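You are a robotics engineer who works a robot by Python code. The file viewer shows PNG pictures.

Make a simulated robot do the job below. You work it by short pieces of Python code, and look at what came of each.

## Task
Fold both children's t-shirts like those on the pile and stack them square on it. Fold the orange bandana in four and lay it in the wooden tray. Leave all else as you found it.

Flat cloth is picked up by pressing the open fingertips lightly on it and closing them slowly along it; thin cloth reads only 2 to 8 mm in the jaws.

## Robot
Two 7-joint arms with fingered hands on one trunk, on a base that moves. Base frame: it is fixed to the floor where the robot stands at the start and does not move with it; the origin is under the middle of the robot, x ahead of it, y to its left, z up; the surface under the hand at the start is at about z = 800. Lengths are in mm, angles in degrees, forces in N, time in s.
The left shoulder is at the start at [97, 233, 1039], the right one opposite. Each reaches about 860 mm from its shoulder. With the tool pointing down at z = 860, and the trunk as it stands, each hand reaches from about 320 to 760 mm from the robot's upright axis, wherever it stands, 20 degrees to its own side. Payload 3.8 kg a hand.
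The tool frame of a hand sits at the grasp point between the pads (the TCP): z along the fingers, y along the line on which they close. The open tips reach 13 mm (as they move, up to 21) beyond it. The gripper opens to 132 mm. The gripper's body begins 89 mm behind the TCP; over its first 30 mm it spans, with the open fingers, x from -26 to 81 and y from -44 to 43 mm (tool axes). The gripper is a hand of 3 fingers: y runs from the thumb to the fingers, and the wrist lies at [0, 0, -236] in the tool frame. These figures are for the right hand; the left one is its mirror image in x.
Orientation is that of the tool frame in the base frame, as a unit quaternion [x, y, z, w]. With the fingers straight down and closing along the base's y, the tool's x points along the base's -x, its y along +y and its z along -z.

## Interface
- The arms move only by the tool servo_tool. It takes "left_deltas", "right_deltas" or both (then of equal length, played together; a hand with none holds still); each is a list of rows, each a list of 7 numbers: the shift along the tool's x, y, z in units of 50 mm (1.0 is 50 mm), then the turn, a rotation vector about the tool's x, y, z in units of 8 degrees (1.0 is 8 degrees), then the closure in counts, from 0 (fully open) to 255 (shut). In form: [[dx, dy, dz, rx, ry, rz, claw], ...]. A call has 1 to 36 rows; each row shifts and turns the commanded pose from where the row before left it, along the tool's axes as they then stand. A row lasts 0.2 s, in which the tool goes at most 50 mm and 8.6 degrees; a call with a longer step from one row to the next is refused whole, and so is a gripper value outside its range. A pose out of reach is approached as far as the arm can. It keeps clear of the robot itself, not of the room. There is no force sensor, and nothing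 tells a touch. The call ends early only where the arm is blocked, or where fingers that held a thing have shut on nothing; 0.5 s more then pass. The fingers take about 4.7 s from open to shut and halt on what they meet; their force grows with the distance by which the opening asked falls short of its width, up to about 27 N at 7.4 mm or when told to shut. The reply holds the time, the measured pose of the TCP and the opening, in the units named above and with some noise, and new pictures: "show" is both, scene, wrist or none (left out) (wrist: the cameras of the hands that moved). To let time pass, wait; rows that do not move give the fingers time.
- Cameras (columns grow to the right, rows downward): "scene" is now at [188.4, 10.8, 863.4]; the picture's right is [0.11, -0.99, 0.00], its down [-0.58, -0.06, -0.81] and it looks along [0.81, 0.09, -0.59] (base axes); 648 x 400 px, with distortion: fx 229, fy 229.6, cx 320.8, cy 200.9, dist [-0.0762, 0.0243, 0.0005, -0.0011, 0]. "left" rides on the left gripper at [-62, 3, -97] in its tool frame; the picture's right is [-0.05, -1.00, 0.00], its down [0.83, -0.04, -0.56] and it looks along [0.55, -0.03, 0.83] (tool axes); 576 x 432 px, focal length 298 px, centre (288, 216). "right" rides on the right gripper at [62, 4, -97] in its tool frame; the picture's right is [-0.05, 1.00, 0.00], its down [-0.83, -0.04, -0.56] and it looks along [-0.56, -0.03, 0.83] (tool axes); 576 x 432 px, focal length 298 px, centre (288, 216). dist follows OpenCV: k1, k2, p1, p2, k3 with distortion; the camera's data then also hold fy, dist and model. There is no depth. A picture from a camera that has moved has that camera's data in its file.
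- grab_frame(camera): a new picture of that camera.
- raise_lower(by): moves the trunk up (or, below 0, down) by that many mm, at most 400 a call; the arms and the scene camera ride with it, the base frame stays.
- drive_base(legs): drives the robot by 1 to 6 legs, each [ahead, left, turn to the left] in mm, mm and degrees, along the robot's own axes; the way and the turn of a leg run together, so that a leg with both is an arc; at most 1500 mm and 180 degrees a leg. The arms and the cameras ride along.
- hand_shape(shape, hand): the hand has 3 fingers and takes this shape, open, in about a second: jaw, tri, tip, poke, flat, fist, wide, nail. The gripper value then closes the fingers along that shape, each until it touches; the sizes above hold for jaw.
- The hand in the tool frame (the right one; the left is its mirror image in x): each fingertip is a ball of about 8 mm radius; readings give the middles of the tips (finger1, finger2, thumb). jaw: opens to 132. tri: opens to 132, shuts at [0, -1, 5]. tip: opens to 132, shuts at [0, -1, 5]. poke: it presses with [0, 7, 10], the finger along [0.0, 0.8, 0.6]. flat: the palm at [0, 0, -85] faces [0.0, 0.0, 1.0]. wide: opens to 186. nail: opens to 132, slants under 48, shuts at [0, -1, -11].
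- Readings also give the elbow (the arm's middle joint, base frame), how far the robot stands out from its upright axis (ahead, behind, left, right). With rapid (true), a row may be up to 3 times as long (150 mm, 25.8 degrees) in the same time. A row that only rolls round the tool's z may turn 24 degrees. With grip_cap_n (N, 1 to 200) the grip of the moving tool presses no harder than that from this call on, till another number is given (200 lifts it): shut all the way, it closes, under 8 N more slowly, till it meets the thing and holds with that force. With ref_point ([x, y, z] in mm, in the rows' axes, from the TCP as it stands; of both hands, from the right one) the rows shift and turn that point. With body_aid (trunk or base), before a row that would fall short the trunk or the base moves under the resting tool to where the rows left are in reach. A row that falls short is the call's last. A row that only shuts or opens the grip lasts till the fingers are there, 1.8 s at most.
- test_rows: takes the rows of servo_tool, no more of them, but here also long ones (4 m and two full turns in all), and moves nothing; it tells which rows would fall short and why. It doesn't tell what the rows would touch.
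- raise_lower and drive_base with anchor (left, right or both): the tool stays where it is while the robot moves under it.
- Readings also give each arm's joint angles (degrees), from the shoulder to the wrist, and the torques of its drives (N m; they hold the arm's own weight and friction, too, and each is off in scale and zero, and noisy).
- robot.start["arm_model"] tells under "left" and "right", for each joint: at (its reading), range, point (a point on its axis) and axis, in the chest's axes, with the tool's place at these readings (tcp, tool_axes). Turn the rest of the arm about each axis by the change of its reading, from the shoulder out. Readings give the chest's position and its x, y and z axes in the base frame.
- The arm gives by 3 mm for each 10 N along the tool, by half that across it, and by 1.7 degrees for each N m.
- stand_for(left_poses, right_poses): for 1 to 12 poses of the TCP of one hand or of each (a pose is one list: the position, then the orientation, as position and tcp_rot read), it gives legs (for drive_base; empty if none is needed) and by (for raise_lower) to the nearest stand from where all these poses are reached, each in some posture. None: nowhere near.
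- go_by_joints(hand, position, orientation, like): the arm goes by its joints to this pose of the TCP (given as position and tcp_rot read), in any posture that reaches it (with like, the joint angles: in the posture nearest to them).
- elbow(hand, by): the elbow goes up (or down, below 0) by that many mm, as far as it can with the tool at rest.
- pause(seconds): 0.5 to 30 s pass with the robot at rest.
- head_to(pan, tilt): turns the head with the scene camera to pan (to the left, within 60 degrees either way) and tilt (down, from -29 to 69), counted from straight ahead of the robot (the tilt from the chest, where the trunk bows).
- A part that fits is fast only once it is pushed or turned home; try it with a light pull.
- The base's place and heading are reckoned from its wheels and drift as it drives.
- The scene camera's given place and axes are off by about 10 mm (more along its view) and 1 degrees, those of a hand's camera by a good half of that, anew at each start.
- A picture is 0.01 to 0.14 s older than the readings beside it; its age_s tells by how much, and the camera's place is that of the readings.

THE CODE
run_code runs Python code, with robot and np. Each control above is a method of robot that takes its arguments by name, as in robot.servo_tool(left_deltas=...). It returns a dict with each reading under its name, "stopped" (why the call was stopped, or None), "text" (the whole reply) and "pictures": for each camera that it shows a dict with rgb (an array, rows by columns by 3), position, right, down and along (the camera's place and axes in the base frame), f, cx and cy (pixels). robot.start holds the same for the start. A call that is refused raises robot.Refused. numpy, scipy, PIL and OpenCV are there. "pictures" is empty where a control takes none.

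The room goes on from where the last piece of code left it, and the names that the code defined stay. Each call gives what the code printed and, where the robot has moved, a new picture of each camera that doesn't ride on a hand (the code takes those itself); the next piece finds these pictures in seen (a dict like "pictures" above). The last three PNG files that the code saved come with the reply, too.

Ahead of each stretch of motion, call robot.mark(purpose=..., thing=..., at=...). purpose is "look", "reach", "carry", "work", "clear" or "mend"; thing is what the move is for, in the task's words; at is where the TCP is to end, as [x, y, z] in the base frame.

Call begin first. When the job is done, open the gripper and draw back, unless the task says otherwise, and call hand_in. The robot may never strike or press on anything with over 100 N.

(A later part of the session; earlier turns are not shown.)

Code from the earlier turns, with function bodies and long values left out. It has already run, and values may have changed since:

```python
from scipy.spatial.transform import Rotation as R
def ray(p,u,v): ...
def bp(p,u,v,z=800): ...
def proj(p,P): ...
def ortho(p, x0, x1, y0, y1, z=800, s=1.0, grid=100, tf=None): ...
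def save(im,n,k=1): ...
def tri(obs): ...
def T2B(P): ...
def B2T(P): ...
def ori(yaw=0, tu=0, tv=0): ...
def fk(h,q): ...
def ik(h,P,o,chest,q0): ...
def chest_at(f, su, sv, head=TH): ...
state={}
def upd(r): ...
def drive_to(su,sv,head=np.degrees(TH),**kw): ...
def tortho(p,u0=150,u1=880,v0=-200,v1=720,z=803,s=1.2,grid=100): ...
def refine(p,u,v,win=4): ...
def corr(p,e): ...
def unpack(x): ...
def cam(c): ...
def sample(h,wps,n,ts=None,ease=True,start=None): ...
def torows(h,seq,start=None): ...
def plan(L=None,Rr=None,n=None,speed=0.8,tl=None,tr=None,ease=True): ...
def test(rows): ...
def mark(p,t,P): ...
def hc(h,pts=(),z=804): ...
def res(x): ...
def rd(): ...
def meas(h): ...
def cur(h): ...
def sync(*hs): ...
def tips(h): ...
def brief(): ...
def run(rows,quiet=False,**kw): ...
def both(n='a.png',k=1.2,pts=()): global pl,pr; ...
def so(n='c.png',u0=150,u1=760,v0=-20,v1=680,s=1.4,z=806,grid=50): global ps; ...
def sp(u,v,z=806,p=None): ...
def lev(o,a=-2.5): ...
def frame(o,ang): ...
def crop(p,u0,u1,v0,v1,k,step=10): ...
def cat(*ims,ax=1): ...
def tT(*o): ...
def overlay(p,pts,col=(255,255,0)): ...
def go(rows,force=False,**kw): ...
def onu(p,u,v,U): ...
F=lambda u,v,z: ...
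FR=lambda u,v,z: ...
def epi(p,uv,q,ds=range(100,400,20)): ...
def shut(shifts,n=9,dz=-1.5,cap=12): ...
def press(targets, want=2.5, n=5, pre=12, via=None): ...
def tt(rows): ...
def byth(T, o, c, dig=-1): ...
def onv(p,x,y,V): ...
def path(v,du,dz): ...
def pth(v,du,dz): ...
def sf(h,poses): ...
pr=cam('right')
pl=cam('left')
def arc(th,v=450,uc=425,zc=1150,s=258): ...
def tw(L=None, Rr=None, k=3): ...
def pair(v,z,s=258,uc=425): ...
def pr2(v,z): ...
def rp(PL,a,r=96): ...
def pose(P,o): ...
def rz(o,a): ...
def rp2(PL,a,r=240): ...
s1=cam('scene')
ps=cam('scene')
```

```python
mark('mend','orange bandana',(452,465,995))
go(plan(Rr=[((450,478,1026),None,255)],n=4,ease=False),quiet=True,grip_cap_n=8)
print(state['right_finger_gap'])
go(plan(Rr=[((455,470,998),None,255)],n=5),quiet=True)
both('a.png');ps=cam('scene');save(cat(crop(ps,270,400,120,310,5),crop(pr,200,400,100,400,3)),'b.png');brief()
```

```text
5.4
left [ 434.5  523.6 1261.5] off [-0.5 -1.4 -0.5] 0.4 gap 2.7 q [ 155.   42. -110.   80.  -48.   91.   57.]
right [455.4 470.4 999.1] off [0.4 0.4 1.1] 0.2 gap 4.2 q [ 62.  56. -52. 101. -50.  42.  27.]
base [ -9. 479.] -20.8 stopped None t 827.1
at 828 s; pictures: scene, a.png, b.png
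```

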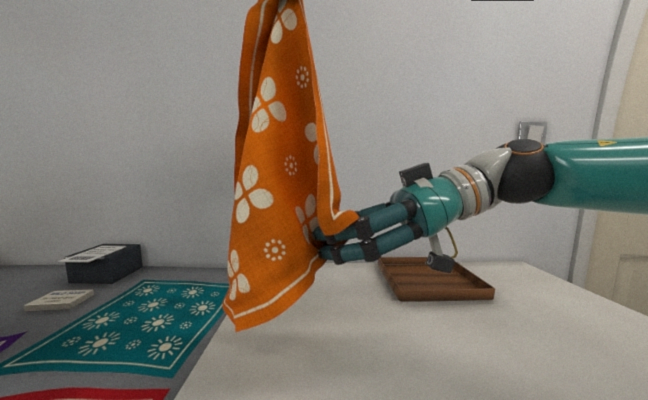

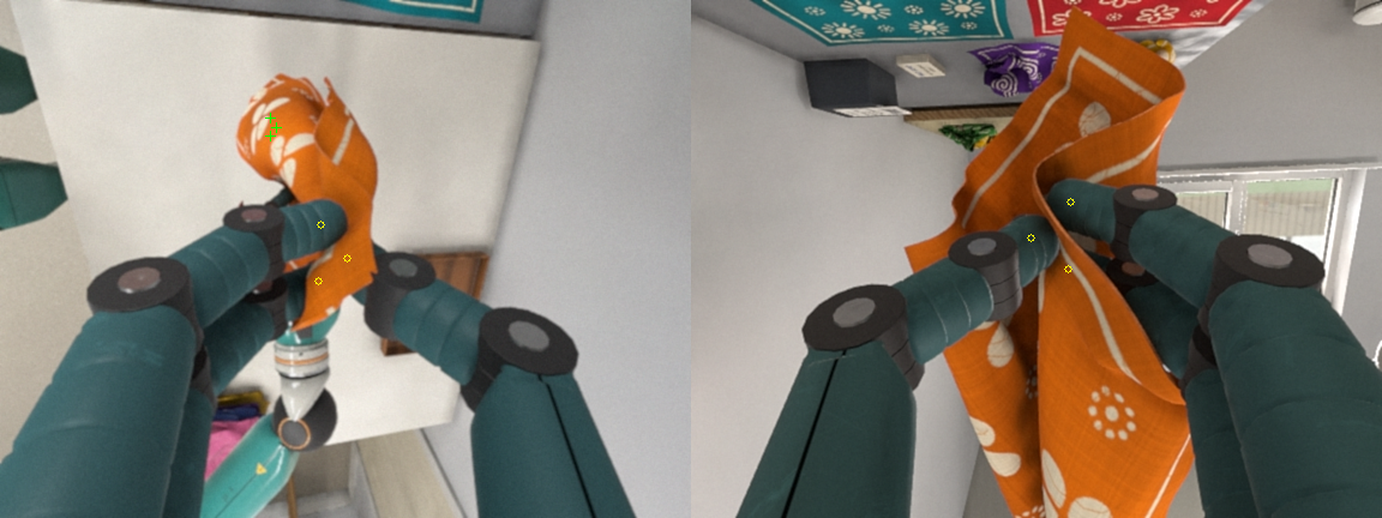

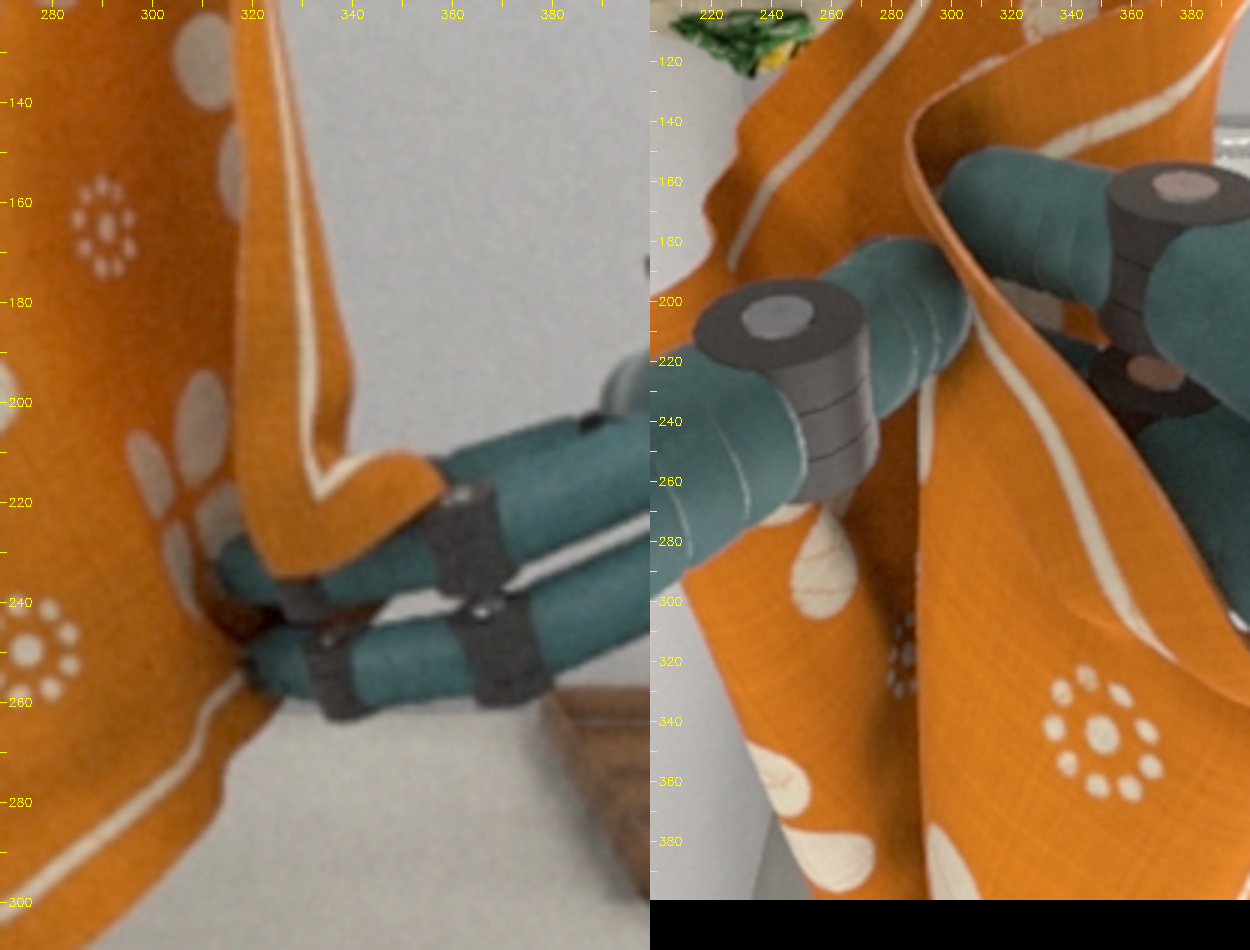

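```python
mark('mend','orange bandana',(425,410,1005))
go(plan(Rr=[((452,468,997),None,220),((440,440,995),None,205),((425,405,1005),None,200)],n=9,tr=[.35,.65,1],ease=False),quiet=True,grip_cap_n=15)
both('a.png');ps=cam('scene');save(cat(crop(ps,270,400,120,310,5),crop(pr,200,400,100,400,3)),'b.png');brief()
```

```text
left [ 434.2  523.4 1261.9] off [-0.8 -1.6 -0.1] 0.2 gap 2.7 q [ 155.   42. -110.   80.  -48.   91.   57.]
right [ 425.5  404.8 1006.1] off [ 0.5 -0.2  1.1] 0.3 gap 27.6 q [ 53.  67. -45. 108. -44.  46.  22.]
base [ -9. 479.] -20.8 stopped None t 830.0
at 831 s; pictures: scene, a.png, b.png
```

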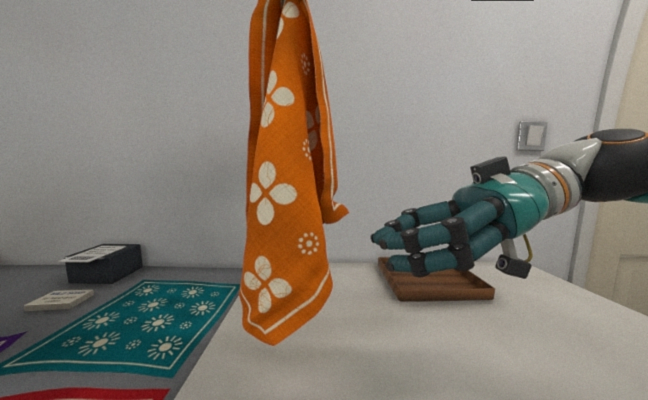

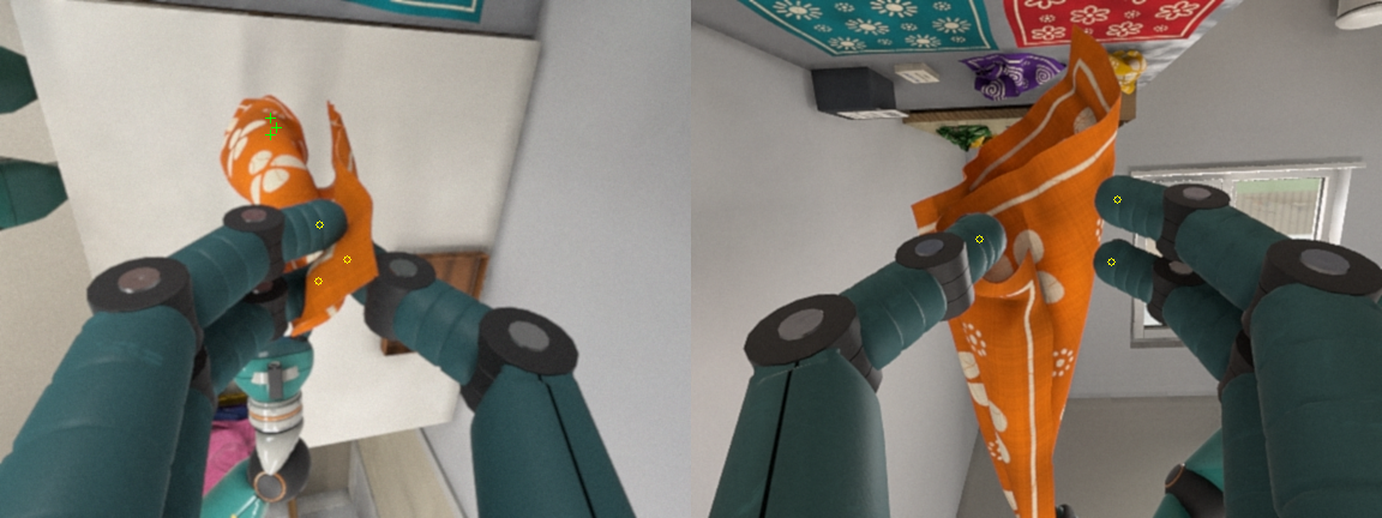

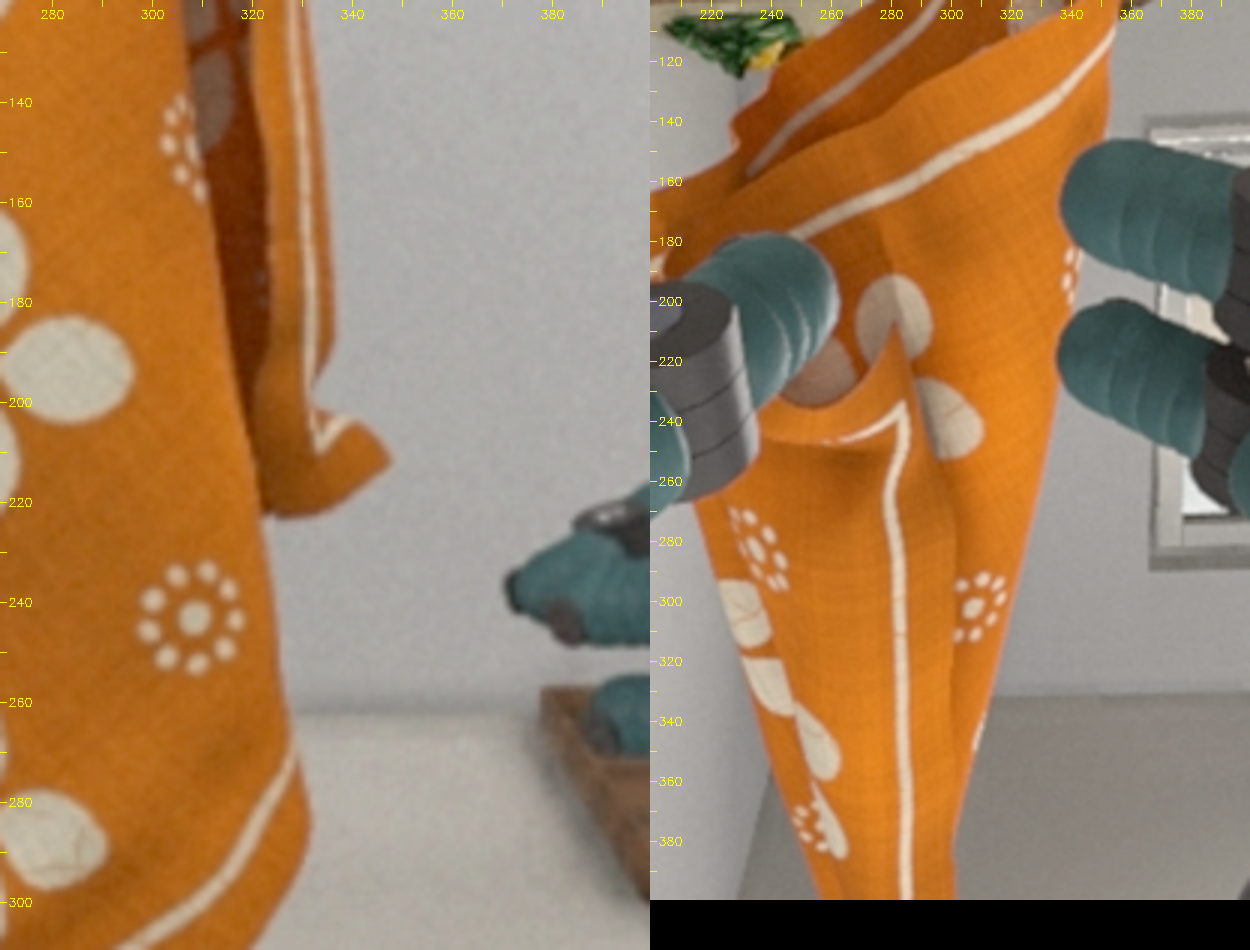

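```python
for nm,a,b in [('tip',(322,222),(281,207)),('white',(333,210),(284,233)),('edge',(321,198),(290,250)),('hem',(348,212),(255,236)),('edge up',(324,170),(301,300)),('line',(332,185),(280,270)),('dots near',(308,243),(340,186)),('dots2',(307,148),(307,301))]:
    print(nm,tT((ps,a[0]+1,a[1]+4),(pr,*b)))
print('flower', onv(pr,280,205,500),onv(pr,280,205,490),onv(pr,280,205,480))
```

```text
tip (array([ 436.4,  474.8, 1023.6]), [array([-0.2,  1.1]), array([-0.4,  1.9])])
white (array([ 434.5,  463.4, 1037.2]), [array([-0.3,  1.1]), array([-0.3,  2. ])])
edge (array([ 431.4,  475.9, 1051.5]), [array([-0. ,  0.1]), array([-0. ,  0.1])])
hem (array([ 449.2,  445.2, 1032.5]), [array([-0.2,  0.6]), array([-0.2,  1.4])])
edge up (array([ 425.1,  472.1, 1082.6]), [array([ 1.2, -2.2]), array([-0.1, -3.9])])
line (array([ 437.9,  465.1, 1062.7]), [array([-0.8,  1.7]), array([-0.1,  3.2])])
dots near (array([ 397.9,  488.3, 1013.4]), [array([-0.1,  1.5]), array([-0.6,  1.9])])
dots2 (array([ 420.5,  491.1, 1099.6]), [array([-1.1,  2. ]), array([0.2, 3.1])])
flower [ 438.2  500.  1026.2] [ 437.6  490.  1024.2] [ 437.   480.  1022.2]
at 831 s; pictures: none, as the robot has not moved
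```

```python
oR=rz(ori(90,72,0),-35)
zd=B2T(oR.apply([0,0,1]));print(zd)
# flap expected after a 35 deg turn about the left TCP
c=np.array([470,500,0.]);d=R.from_euler('z',30,degrees=True).apply([0,-55,0]);G=c+d+[0,0,1040];print(G)
L=[((470,500,1262),ori(125,0,-20))];Rr=[(G-65*zd,oR,190)]
rows=plan(L=L,Rr=Rr,n=9);print(tt(rows))
mark('reach','orange bandana',Rr[0][0])
go(rows);upd(robot.pause(seconds=1.0))
both('a.png');ps=cam('scene');save(cat(crop(ps,270,420,120,310,4),crop(pr,180,400,60,360,3)),'b.png')
```

```text
[ 0.5  0.8 -0.3]
[ 497.5  452.4 1040. ]
OK
left [ 469.4  497.9 1262.3] off [-0.6 -2.1  0.3] 0.2 gap 2.4 q [ 156.   43. -112.   82.  -50.   78.   93.]
right [ 462.8  401.8 1061.1] off [0.8 0.1 1. ] 0.1 gap 31.8 q [ 114.   81. -118.  132.  -46.  -18.   52.]
base [ -9. 479.] -20.8 stopped None t 835.5
at 837 s; pictures: scene, a.png, b.png
```

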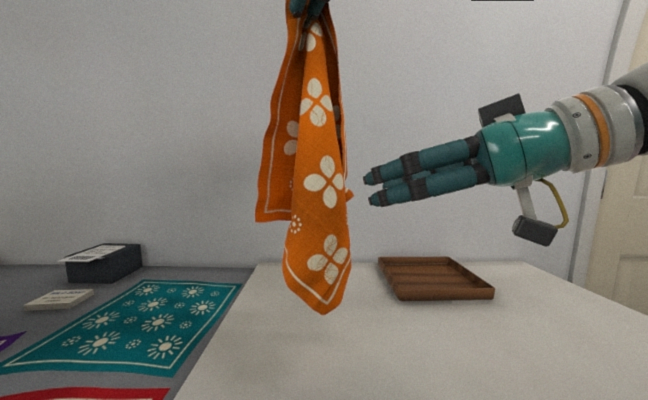

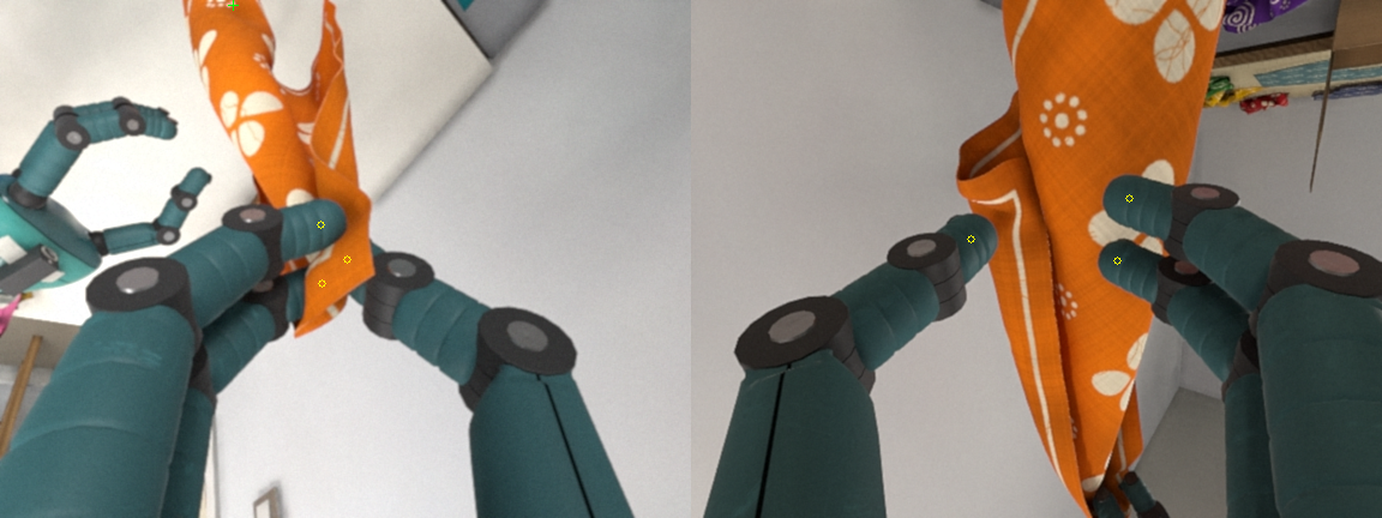

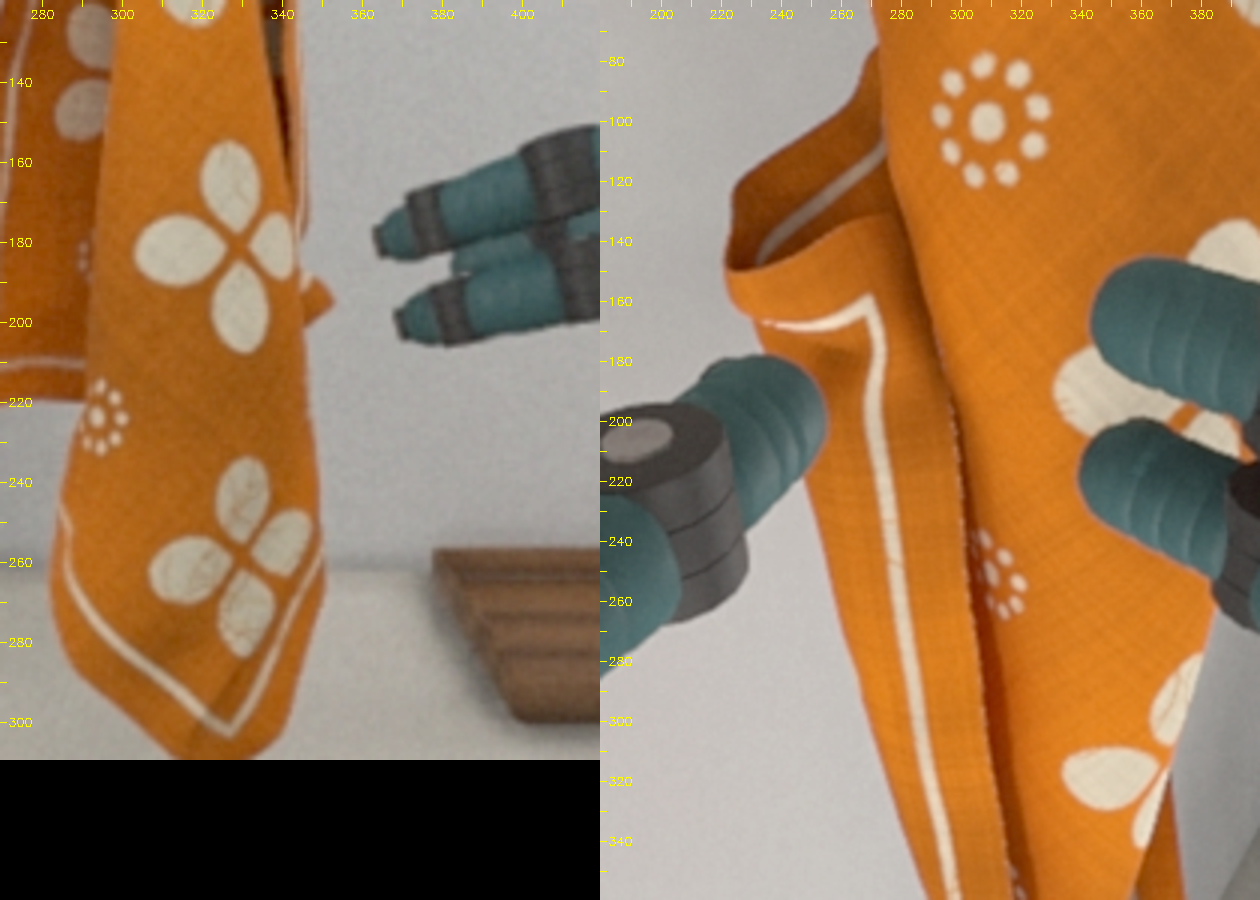

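```python
L=[((465,505,1262),ori(55,-5,-18)),((460,510,1262),ori(-12,-10,-15)),((455,515,1262),ori(-80,-14,-12))]
Rr=[((440,375,1045),rz(ori(90,72,0),-18),195),((425,370,1030),ori(90,72,0),200),((425,370,1028),None)]
ts=[1/3,2/3,1]
rows=plan(L=L,Rr=Rr,tl=ts,tr=ts,n=26,ease=False);print(len(rows['left']),tt(rows))
mark('reach','orange bandana',Rr[-1][0])
go(rows);upd(robot.pause(seconds=1.0))
both('a.png');ps=cam('scene');save(cat(crop(ps,250,420,100,330,4),crop(pr,180,400,60,360,3)),'b.png')
```

```text
26 OK
left [ 453.7  513.  1261.9] off [-1.3 -2.  -0.1] 0.2 gap 2.4 q [ 131.   54.  -75.   86.  -62.   90. -105.]
right [ 426.3  370.4 1029.5] off [1.3 0.4 1.5] 0.2 gap 28.8 q [ 49.  69. -38. 106. -39.  52.  19.]
base [ -9. 479.] -20.8 stopped None t 843.9
at 845 s; pictures: scene, a.png, b.png
```

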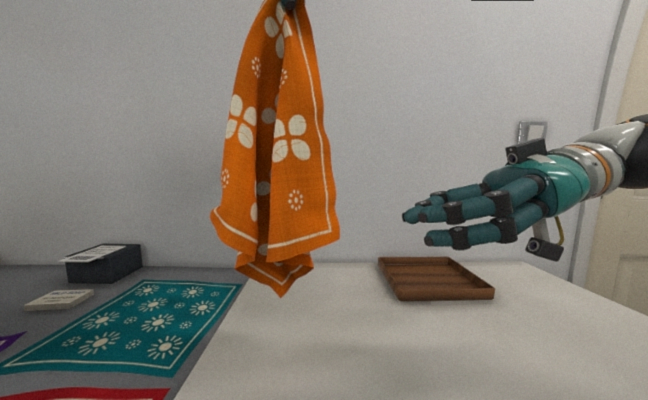

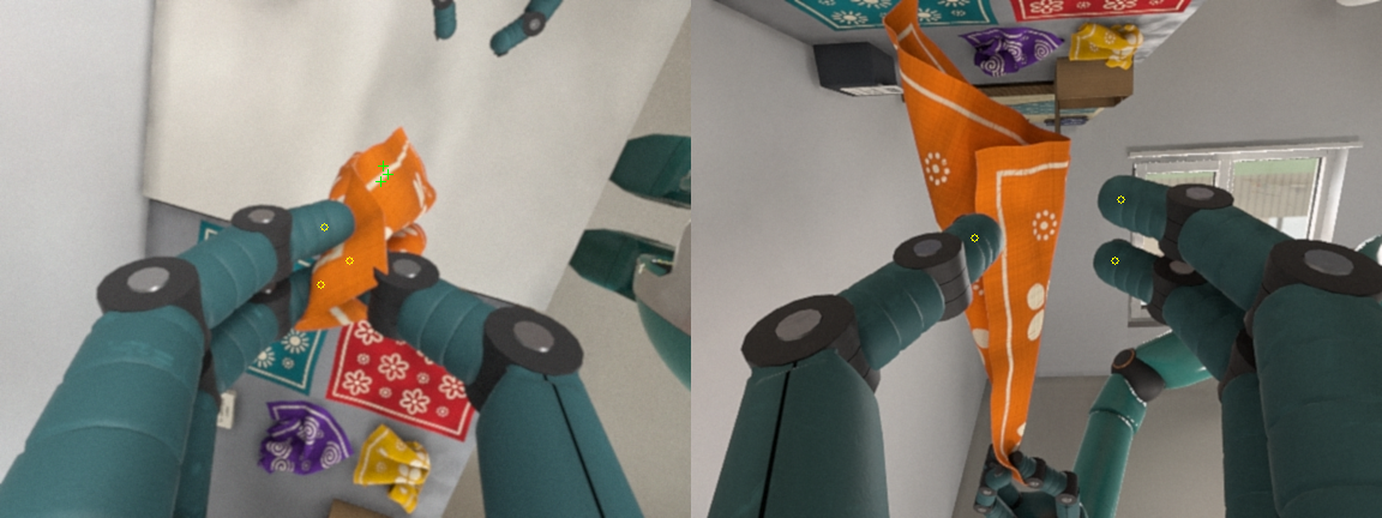

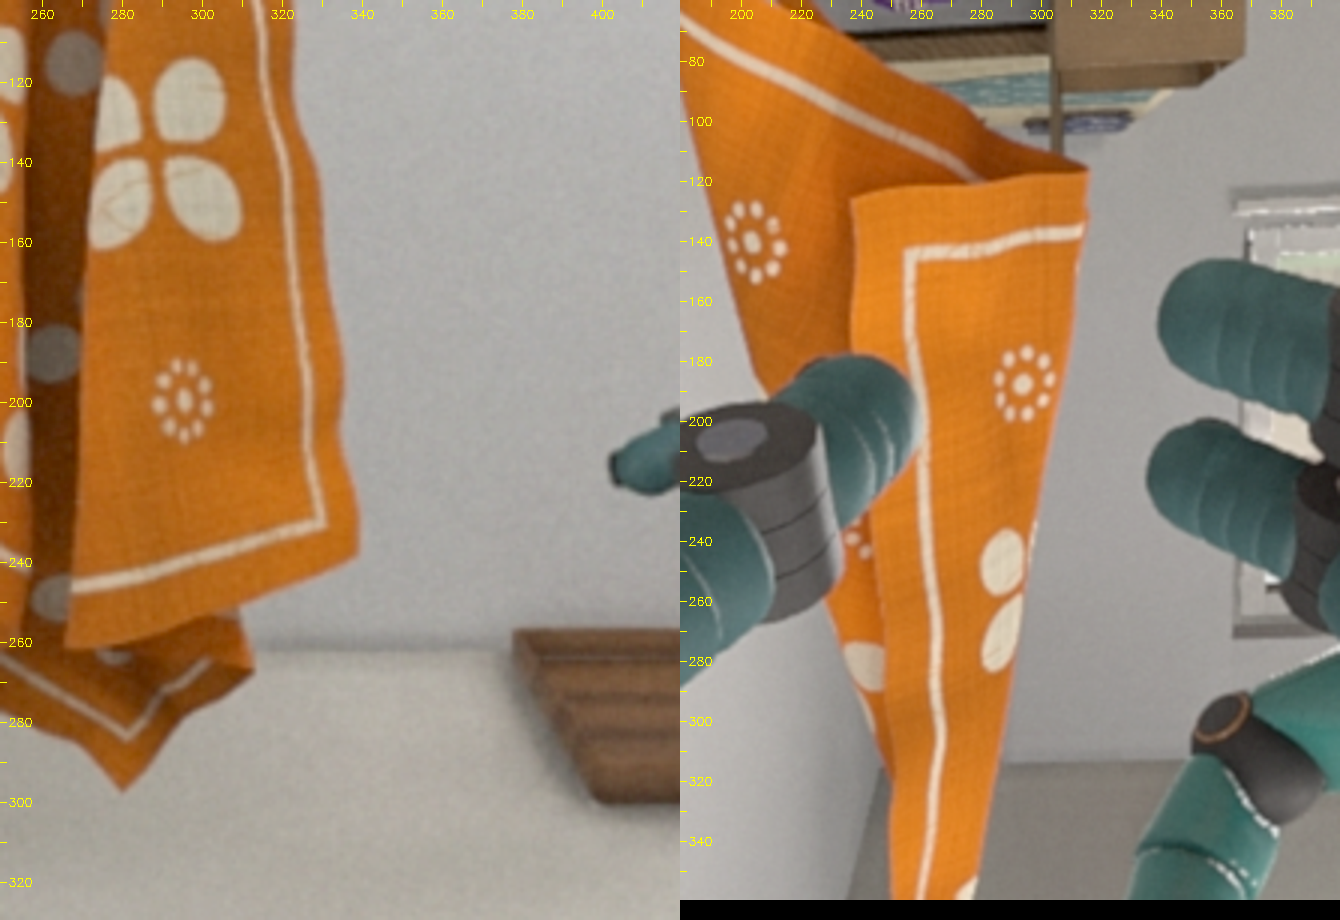

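```python
for nm,a,b in [('tip',(339,238),(237,126)),('white',(331,230),(256,143)),('dot',(295,200),(294,187)),('hem end',(266,261),(315,116)),('edge',(335,195),(237,180))]:
    print(nm,tT((ps,a[0]+1,a[1]+4),(pr,*b)))
```

```text
tip (array([462.8, 453.1, 998.5]), [array([ 0. , -0.4]), array([ 0.2, -0.8])])
white (array([ 453.1,  463.6, 1010.4]), [array([-0. ,  0.3]), array([-0.1,  0.4])])
dot (array([ 429. ,  502.7, 1048.6]), [array([-0.1,  0.6]), array([-0.1,  0.7])])
hem end (array([409.2, 529.7, 991.7]), [array([0., 0.]), array([-0.,  0.])])
edge (array([ 468.3,  459.7, 1041.8]), [array([-1.2,  6.4]), array([-0.7, 11.3])])
at 845 s; pictures: none, as the robot has not moved
```

```python
oR=rz(ori(90,70,0),24)
mark('reach','orange bandana',(454,464,1013))
go(plan(Rr=[((470,420,1022),oR,200),((462,448,1016),oR,203),((454,464,1013),oR,205)],n=9,tr=[.55,.82,1]),quiet=True)
p1=cam('right')
go(plan(Rr=[((453,464,1013),None,255)],n=6,ease=False),quiet=True,grip_cap_n=15)
both('a.png');ps=cam('scene');save(cat(crop(ps,250,420,130,330,3),crop(p1,180,400,90,300,3),crop(pr,220,380,90,300,3)),'b.png');brief()
```

```text
left [ 453.8  513.2 1262.2] off [-1.2 -1.8  0.2] 0.2 gap 2.4 q [ 131.   54.  -75.   86.  -62.   90. -104.]
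right [ 453.6  464.3 1014.2] off [0.6 0.3 1.2] 0.2 gap 0.0 q [ 69.  44. -48.  76. -43.  77.  11.]
base [ -9. 479.] -20.8 stopped None t 850.9
at 851 s; pictures: scene, a.png, b.png
```

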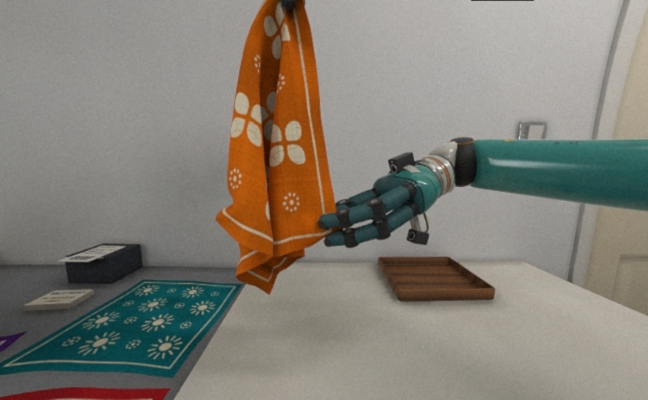

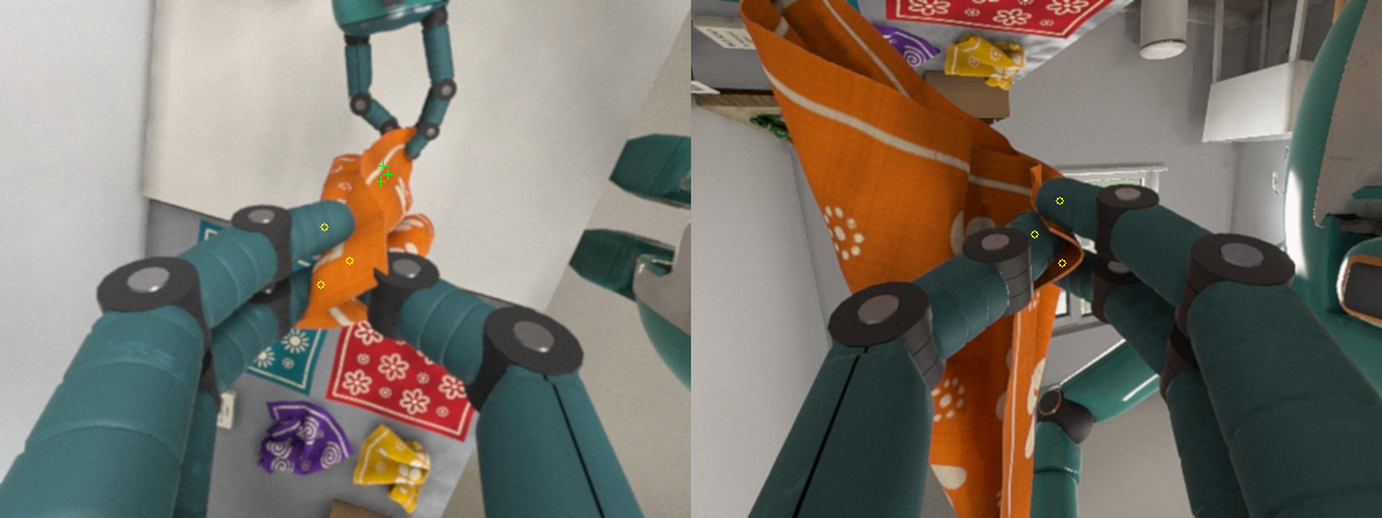

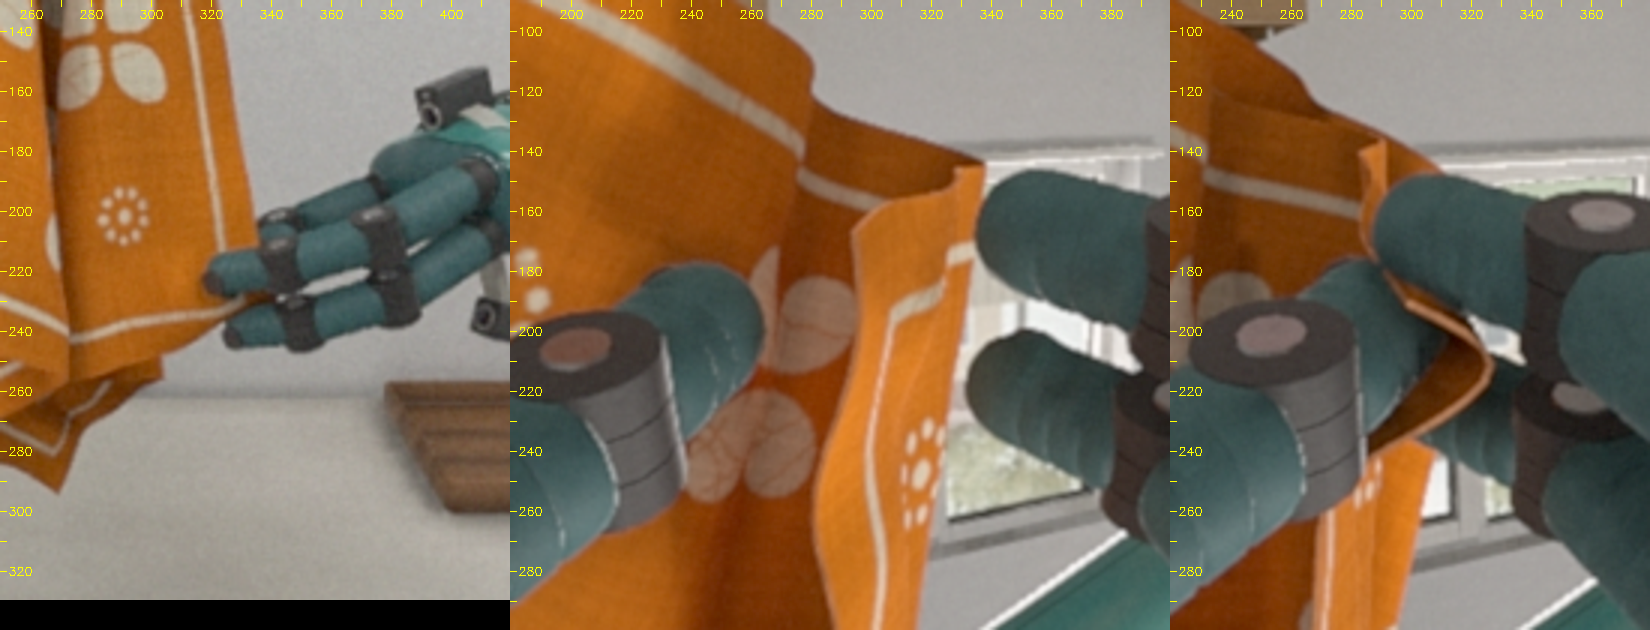

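```python
def arc2(el,az,c,s=244):
    d=s/2*np.array([np.cos(np.radians(el))*np.cos(np.radians(az)),np.cos(np.radians(el))*np.sin(np.radians(az)),-np.sin(np.radians(el))])
    return np.array(c)-d,np.array(c)+d
a1,b1=arc2(48,300,(445,500,1140));a2,b2=arc2(20,332,(435,525,1135));a3,b3=arc2(-3,360,(425,550,1112))
L=[(a1,ori(-58,-14,-14)),(a2,ori(-28,-12,-16)),(a3,ori(0,-10,-18))]
Rr=[(b1,rz(ori(90,48,0),35)),(b2,ori(152,22,-6)),(b3,ori(180,8,-15))]
ts=[.36,.7,1]
rows=plan(L=L,Rr=Rr,tl=ts,tr=ts,speed=0.9);print(len(rows['left']),tt(rows))
mark('work','orange bandana',b3)
go(rows)
upd(robot.head_to(pan=0,tilt=34))
both('a.png')
```

```text
24 OK
left [ 302.9  549.  1105.6] off [-0.3 -1.  -0. ] 0.3 gap 0.6 q [136.  68. -88. 140. -75.  67.  10.]
right [ 546.5  550.2 1119.4] off [-0.3  0.2  1. ] 0.5 gap 0.0 q [114.  26. -68.  65. -90.  89. -26.]
base [ -9. 479.] -20.8 stopped None t 858.0
at 859 s; pictures: scene, a.png
```

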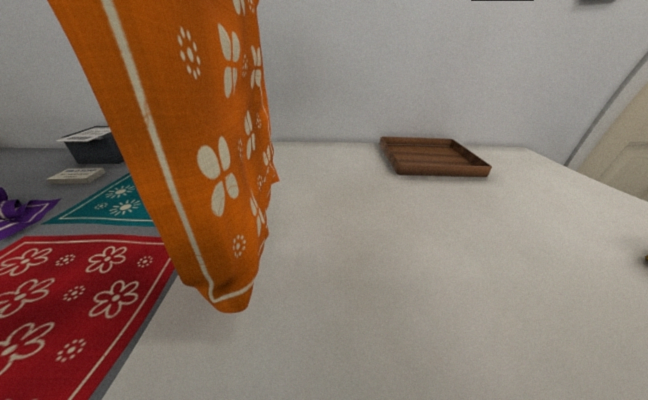

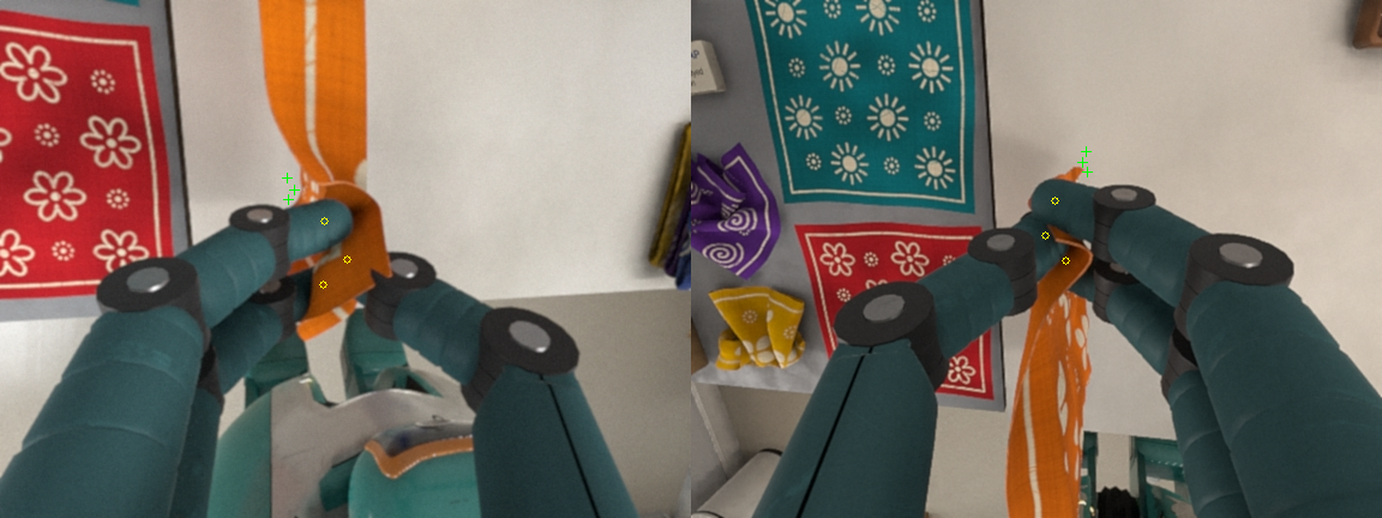

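```python
ps=cam('scene')
save(cat(crop(ps,150,310,130,330,5),crop(pr,270,350,120,200,7)),'a.png')
print(tT((ps,278,181),(pr,322,140)),tT((ps,278,181),(pr,325,143)))
for p in [(243,311),(222,312),(213,300)]: print(p,onu(ps,*p,290),onu(ps,*p,300))
```

```text
(array([545.8, 553.2, 844.9]), [array([-1.9,  0. ]), array([ 2.6, -0.4])]) (array([542.1, 550.9, 847. ]), [array([-1.,  0.]), array([ 1.3, -0.2])])
(243, 311) [290. 538. 872.] [300. 544. 855.]
(222, 312) [290. 555. 870.] [300. 563. 852.]
(213, 300) [290. 558. 886.] [300. 566. 870.]
at 859 s; pictures: a.png
```

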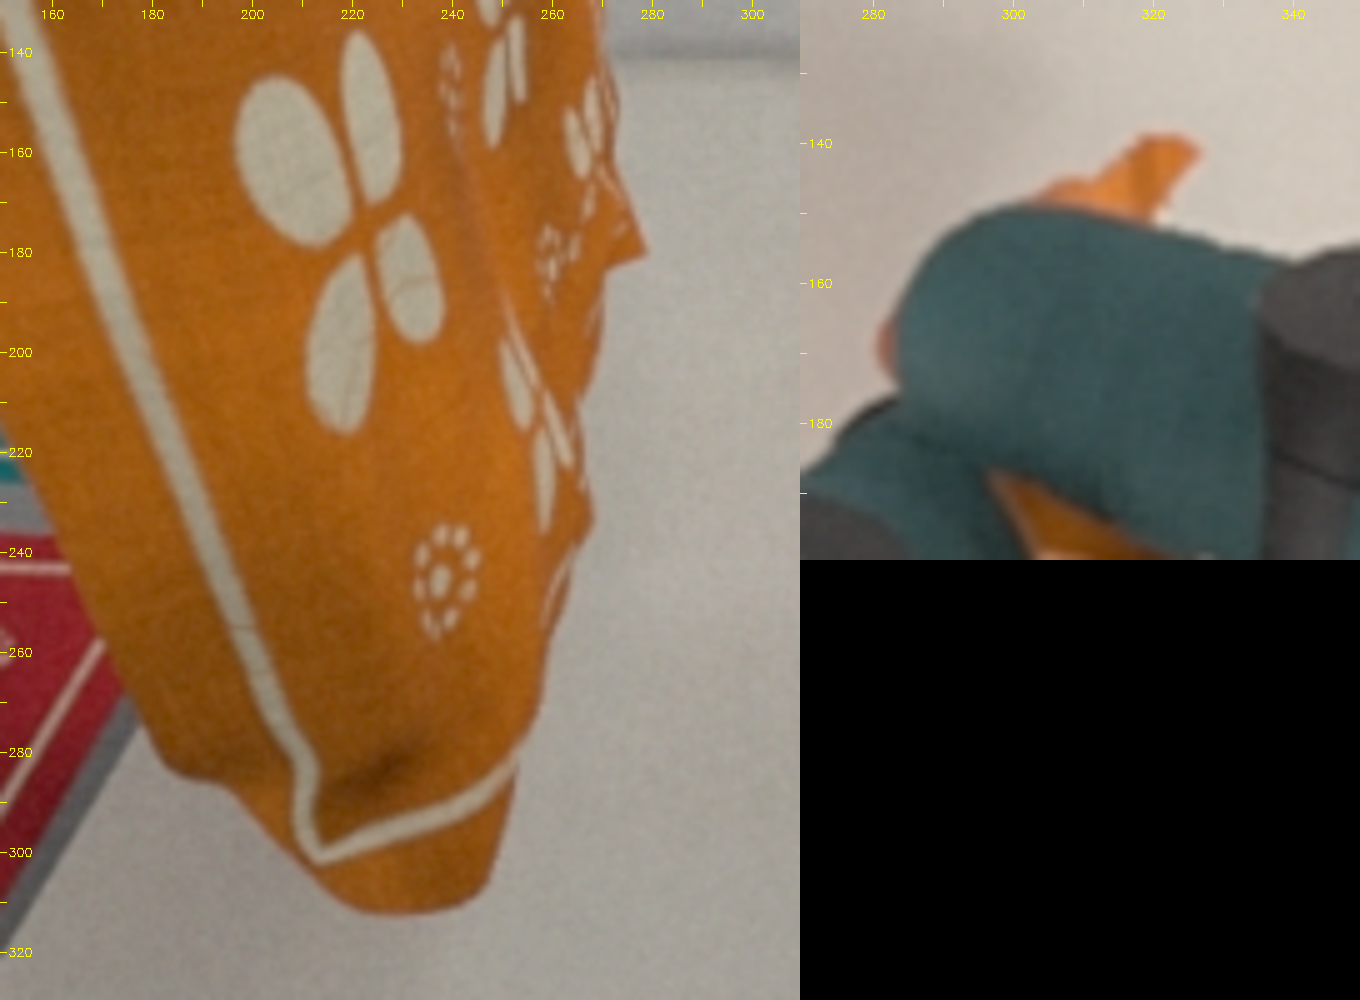

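```python
def pr3(v,z,u=425): return np.array([u-122,v,z-13]),np.array([u+123,v,z])
for tuL,tvL in [(25,-15),(20,-20),(15,-20),(10,-20)]:
    W=[(400,1112),(430,1076),(500,1012),(570,952),(600,925),(575,902),(520,858),(470,838),(440,850)]
    oL=[ori(0,-10,-18),ori(0,-10,-18),ori(0,-10,-16),ori(0,-8,-14),ori(0,-5,-12),ori(0,0,-12),ori(0,tuL*0.6,tvL),ori(0,tuL,tvL),ori(0,tuL,tvL)]
    oR_=[ori(180,10,-15),ori(180,10,-15),ori(180,8,-14),ori(180,6,-14),ori(180,6,-14),ori(180,12,-12),ori(180,24,-10),ori(180,30,-10),ori(180,30,-10)]
    print(tuL,tvL,tw([(pr3(*w)[0],o) for w,o in zip(W,oL)],[(pr3(*w)[1],o) for w,o in zip(W,oR_)],k=4))
```

```text
25 -15 OK
20 -20 left hand would fall short: row 28, 29, 30, 31, 32 (row 28: the arm would meet the robot's body; short by 5.0 mm and 1.0 degrees; another posture of t
15 -20 left hand would fall short: row 28, 29, 30, 31, 32, 33, 34, 35 (row 28: the arm would meet the robot's body; short by 6.0 mm and 1.0 degrees; another 
10 -20 left hand would fall short: row 28, 29, 30, 31, 32, 33, 34, 35, 36 (row 28: the arm would meet the robot's body; short by 5.0 mm and 1.0 degrees; anot
at 859 s; pictures: scene
```

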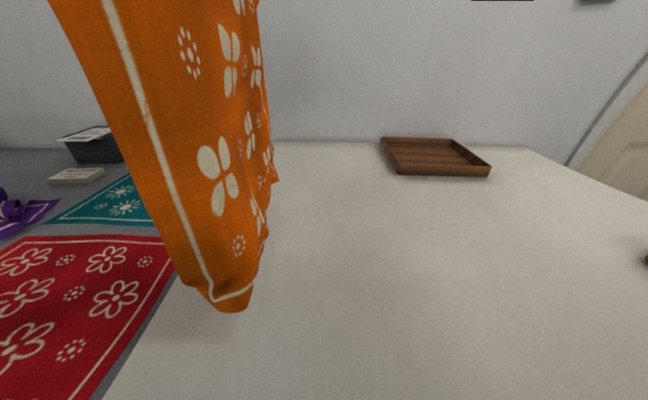

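```python
def pr3(v,z,u=450): return np.array([u-122,v,z-13]),np.array([u+122,v,z])
mark('work','orange bandana',pr3(595,928)[1])
go(plan(L=[(pr3(400,1108)[0],ori(0,-10,-14))],Rr=[(pr3(400,1108)[1],ori(180,10,-15))],n=8),quiet=True)
W=[(432,1074),(502,1012),(565,955),(597,928)]
oL=[ori(0,-10,-14),ori(0,-10,-14),ori(0,-8,-12),ori(0,-4,-10)]
oR_=[ori(180,10,-15),ori(180,8,-14),ori(180,6,-14),ori(180,6,-14)]
ts=[.22,.56,.84,1]
go(plan(L=[(pr3(*w)[0],o) for w,o in zip(W,oL)],Rr=[(pr3(*w)[1],o) for w,o in zip(W,oR_)],n=16,tl=ts,tr=ts))
both('a.png');so(u0=200,u1=650,v0=300,v1=680,s=2,z=808)
```

```text
left [328.1 596.2 916.2] off [ 0.1 -0.8  1.2] 0.2 gap 0.3 q [ 118.   60. -111.  138. -104.   56.   15.]
right [571.4 597.9 928.6] off [-0.6  0.9  0.6] 0.5 gap 0.0 q [ 102.   10.  -75.   50. -100.   75.  -28.]
base [ -9. 479.] -20.8 stopped None t 865.8
at 866 s; pictures: scene, a.png, c.png
```

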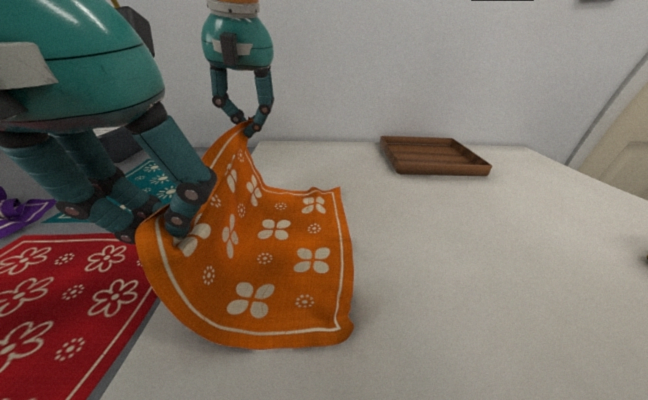

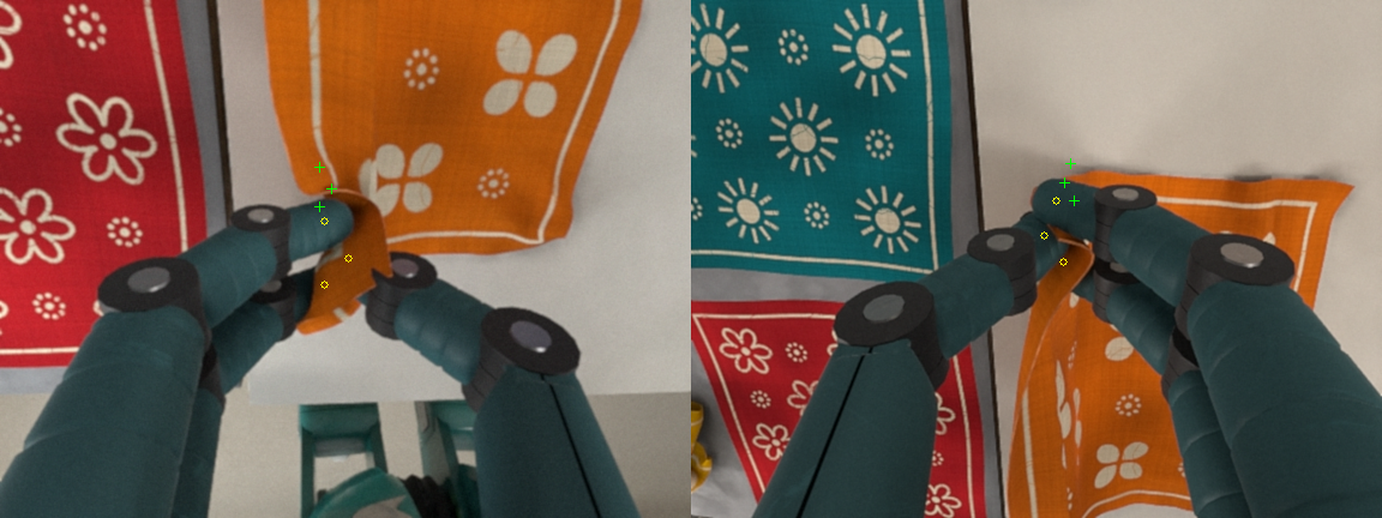

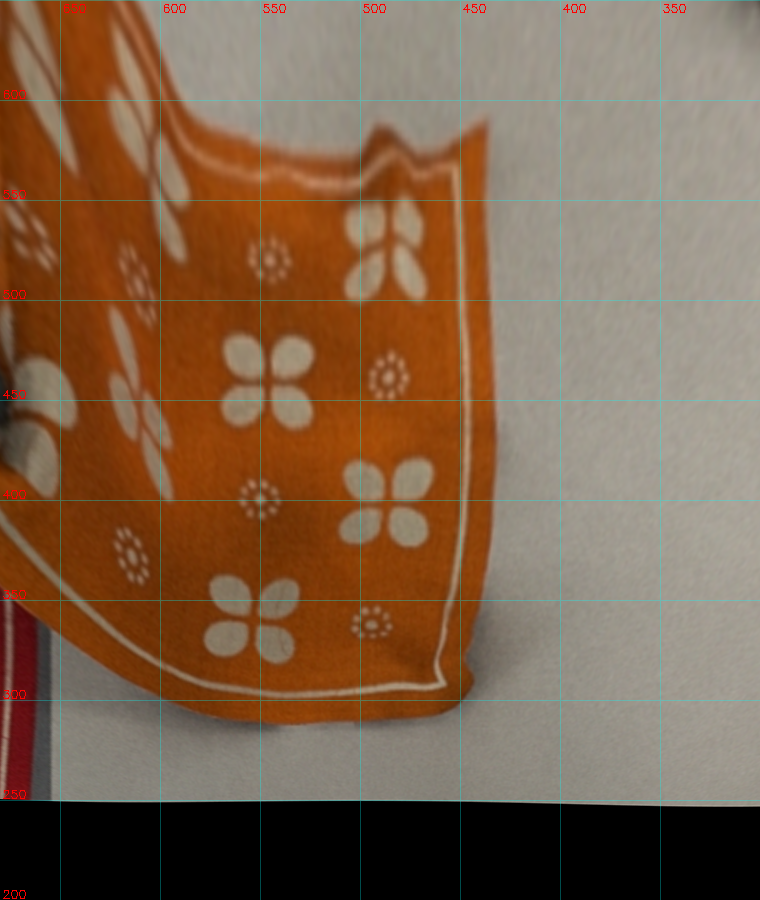

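```python
save(cat(tortho(pl,250,620,400,640,z=806,s=2,grid=50),tortho(pr,250,620,400,640,z=806,s=2,grid=50)),'a.png')
save(cat(crop(ps,120,260,170,360,4),crop(pl,220,360,120,300,4)),'b.png')
```

```text
at 866 s; pictures: a.png, b.png
```

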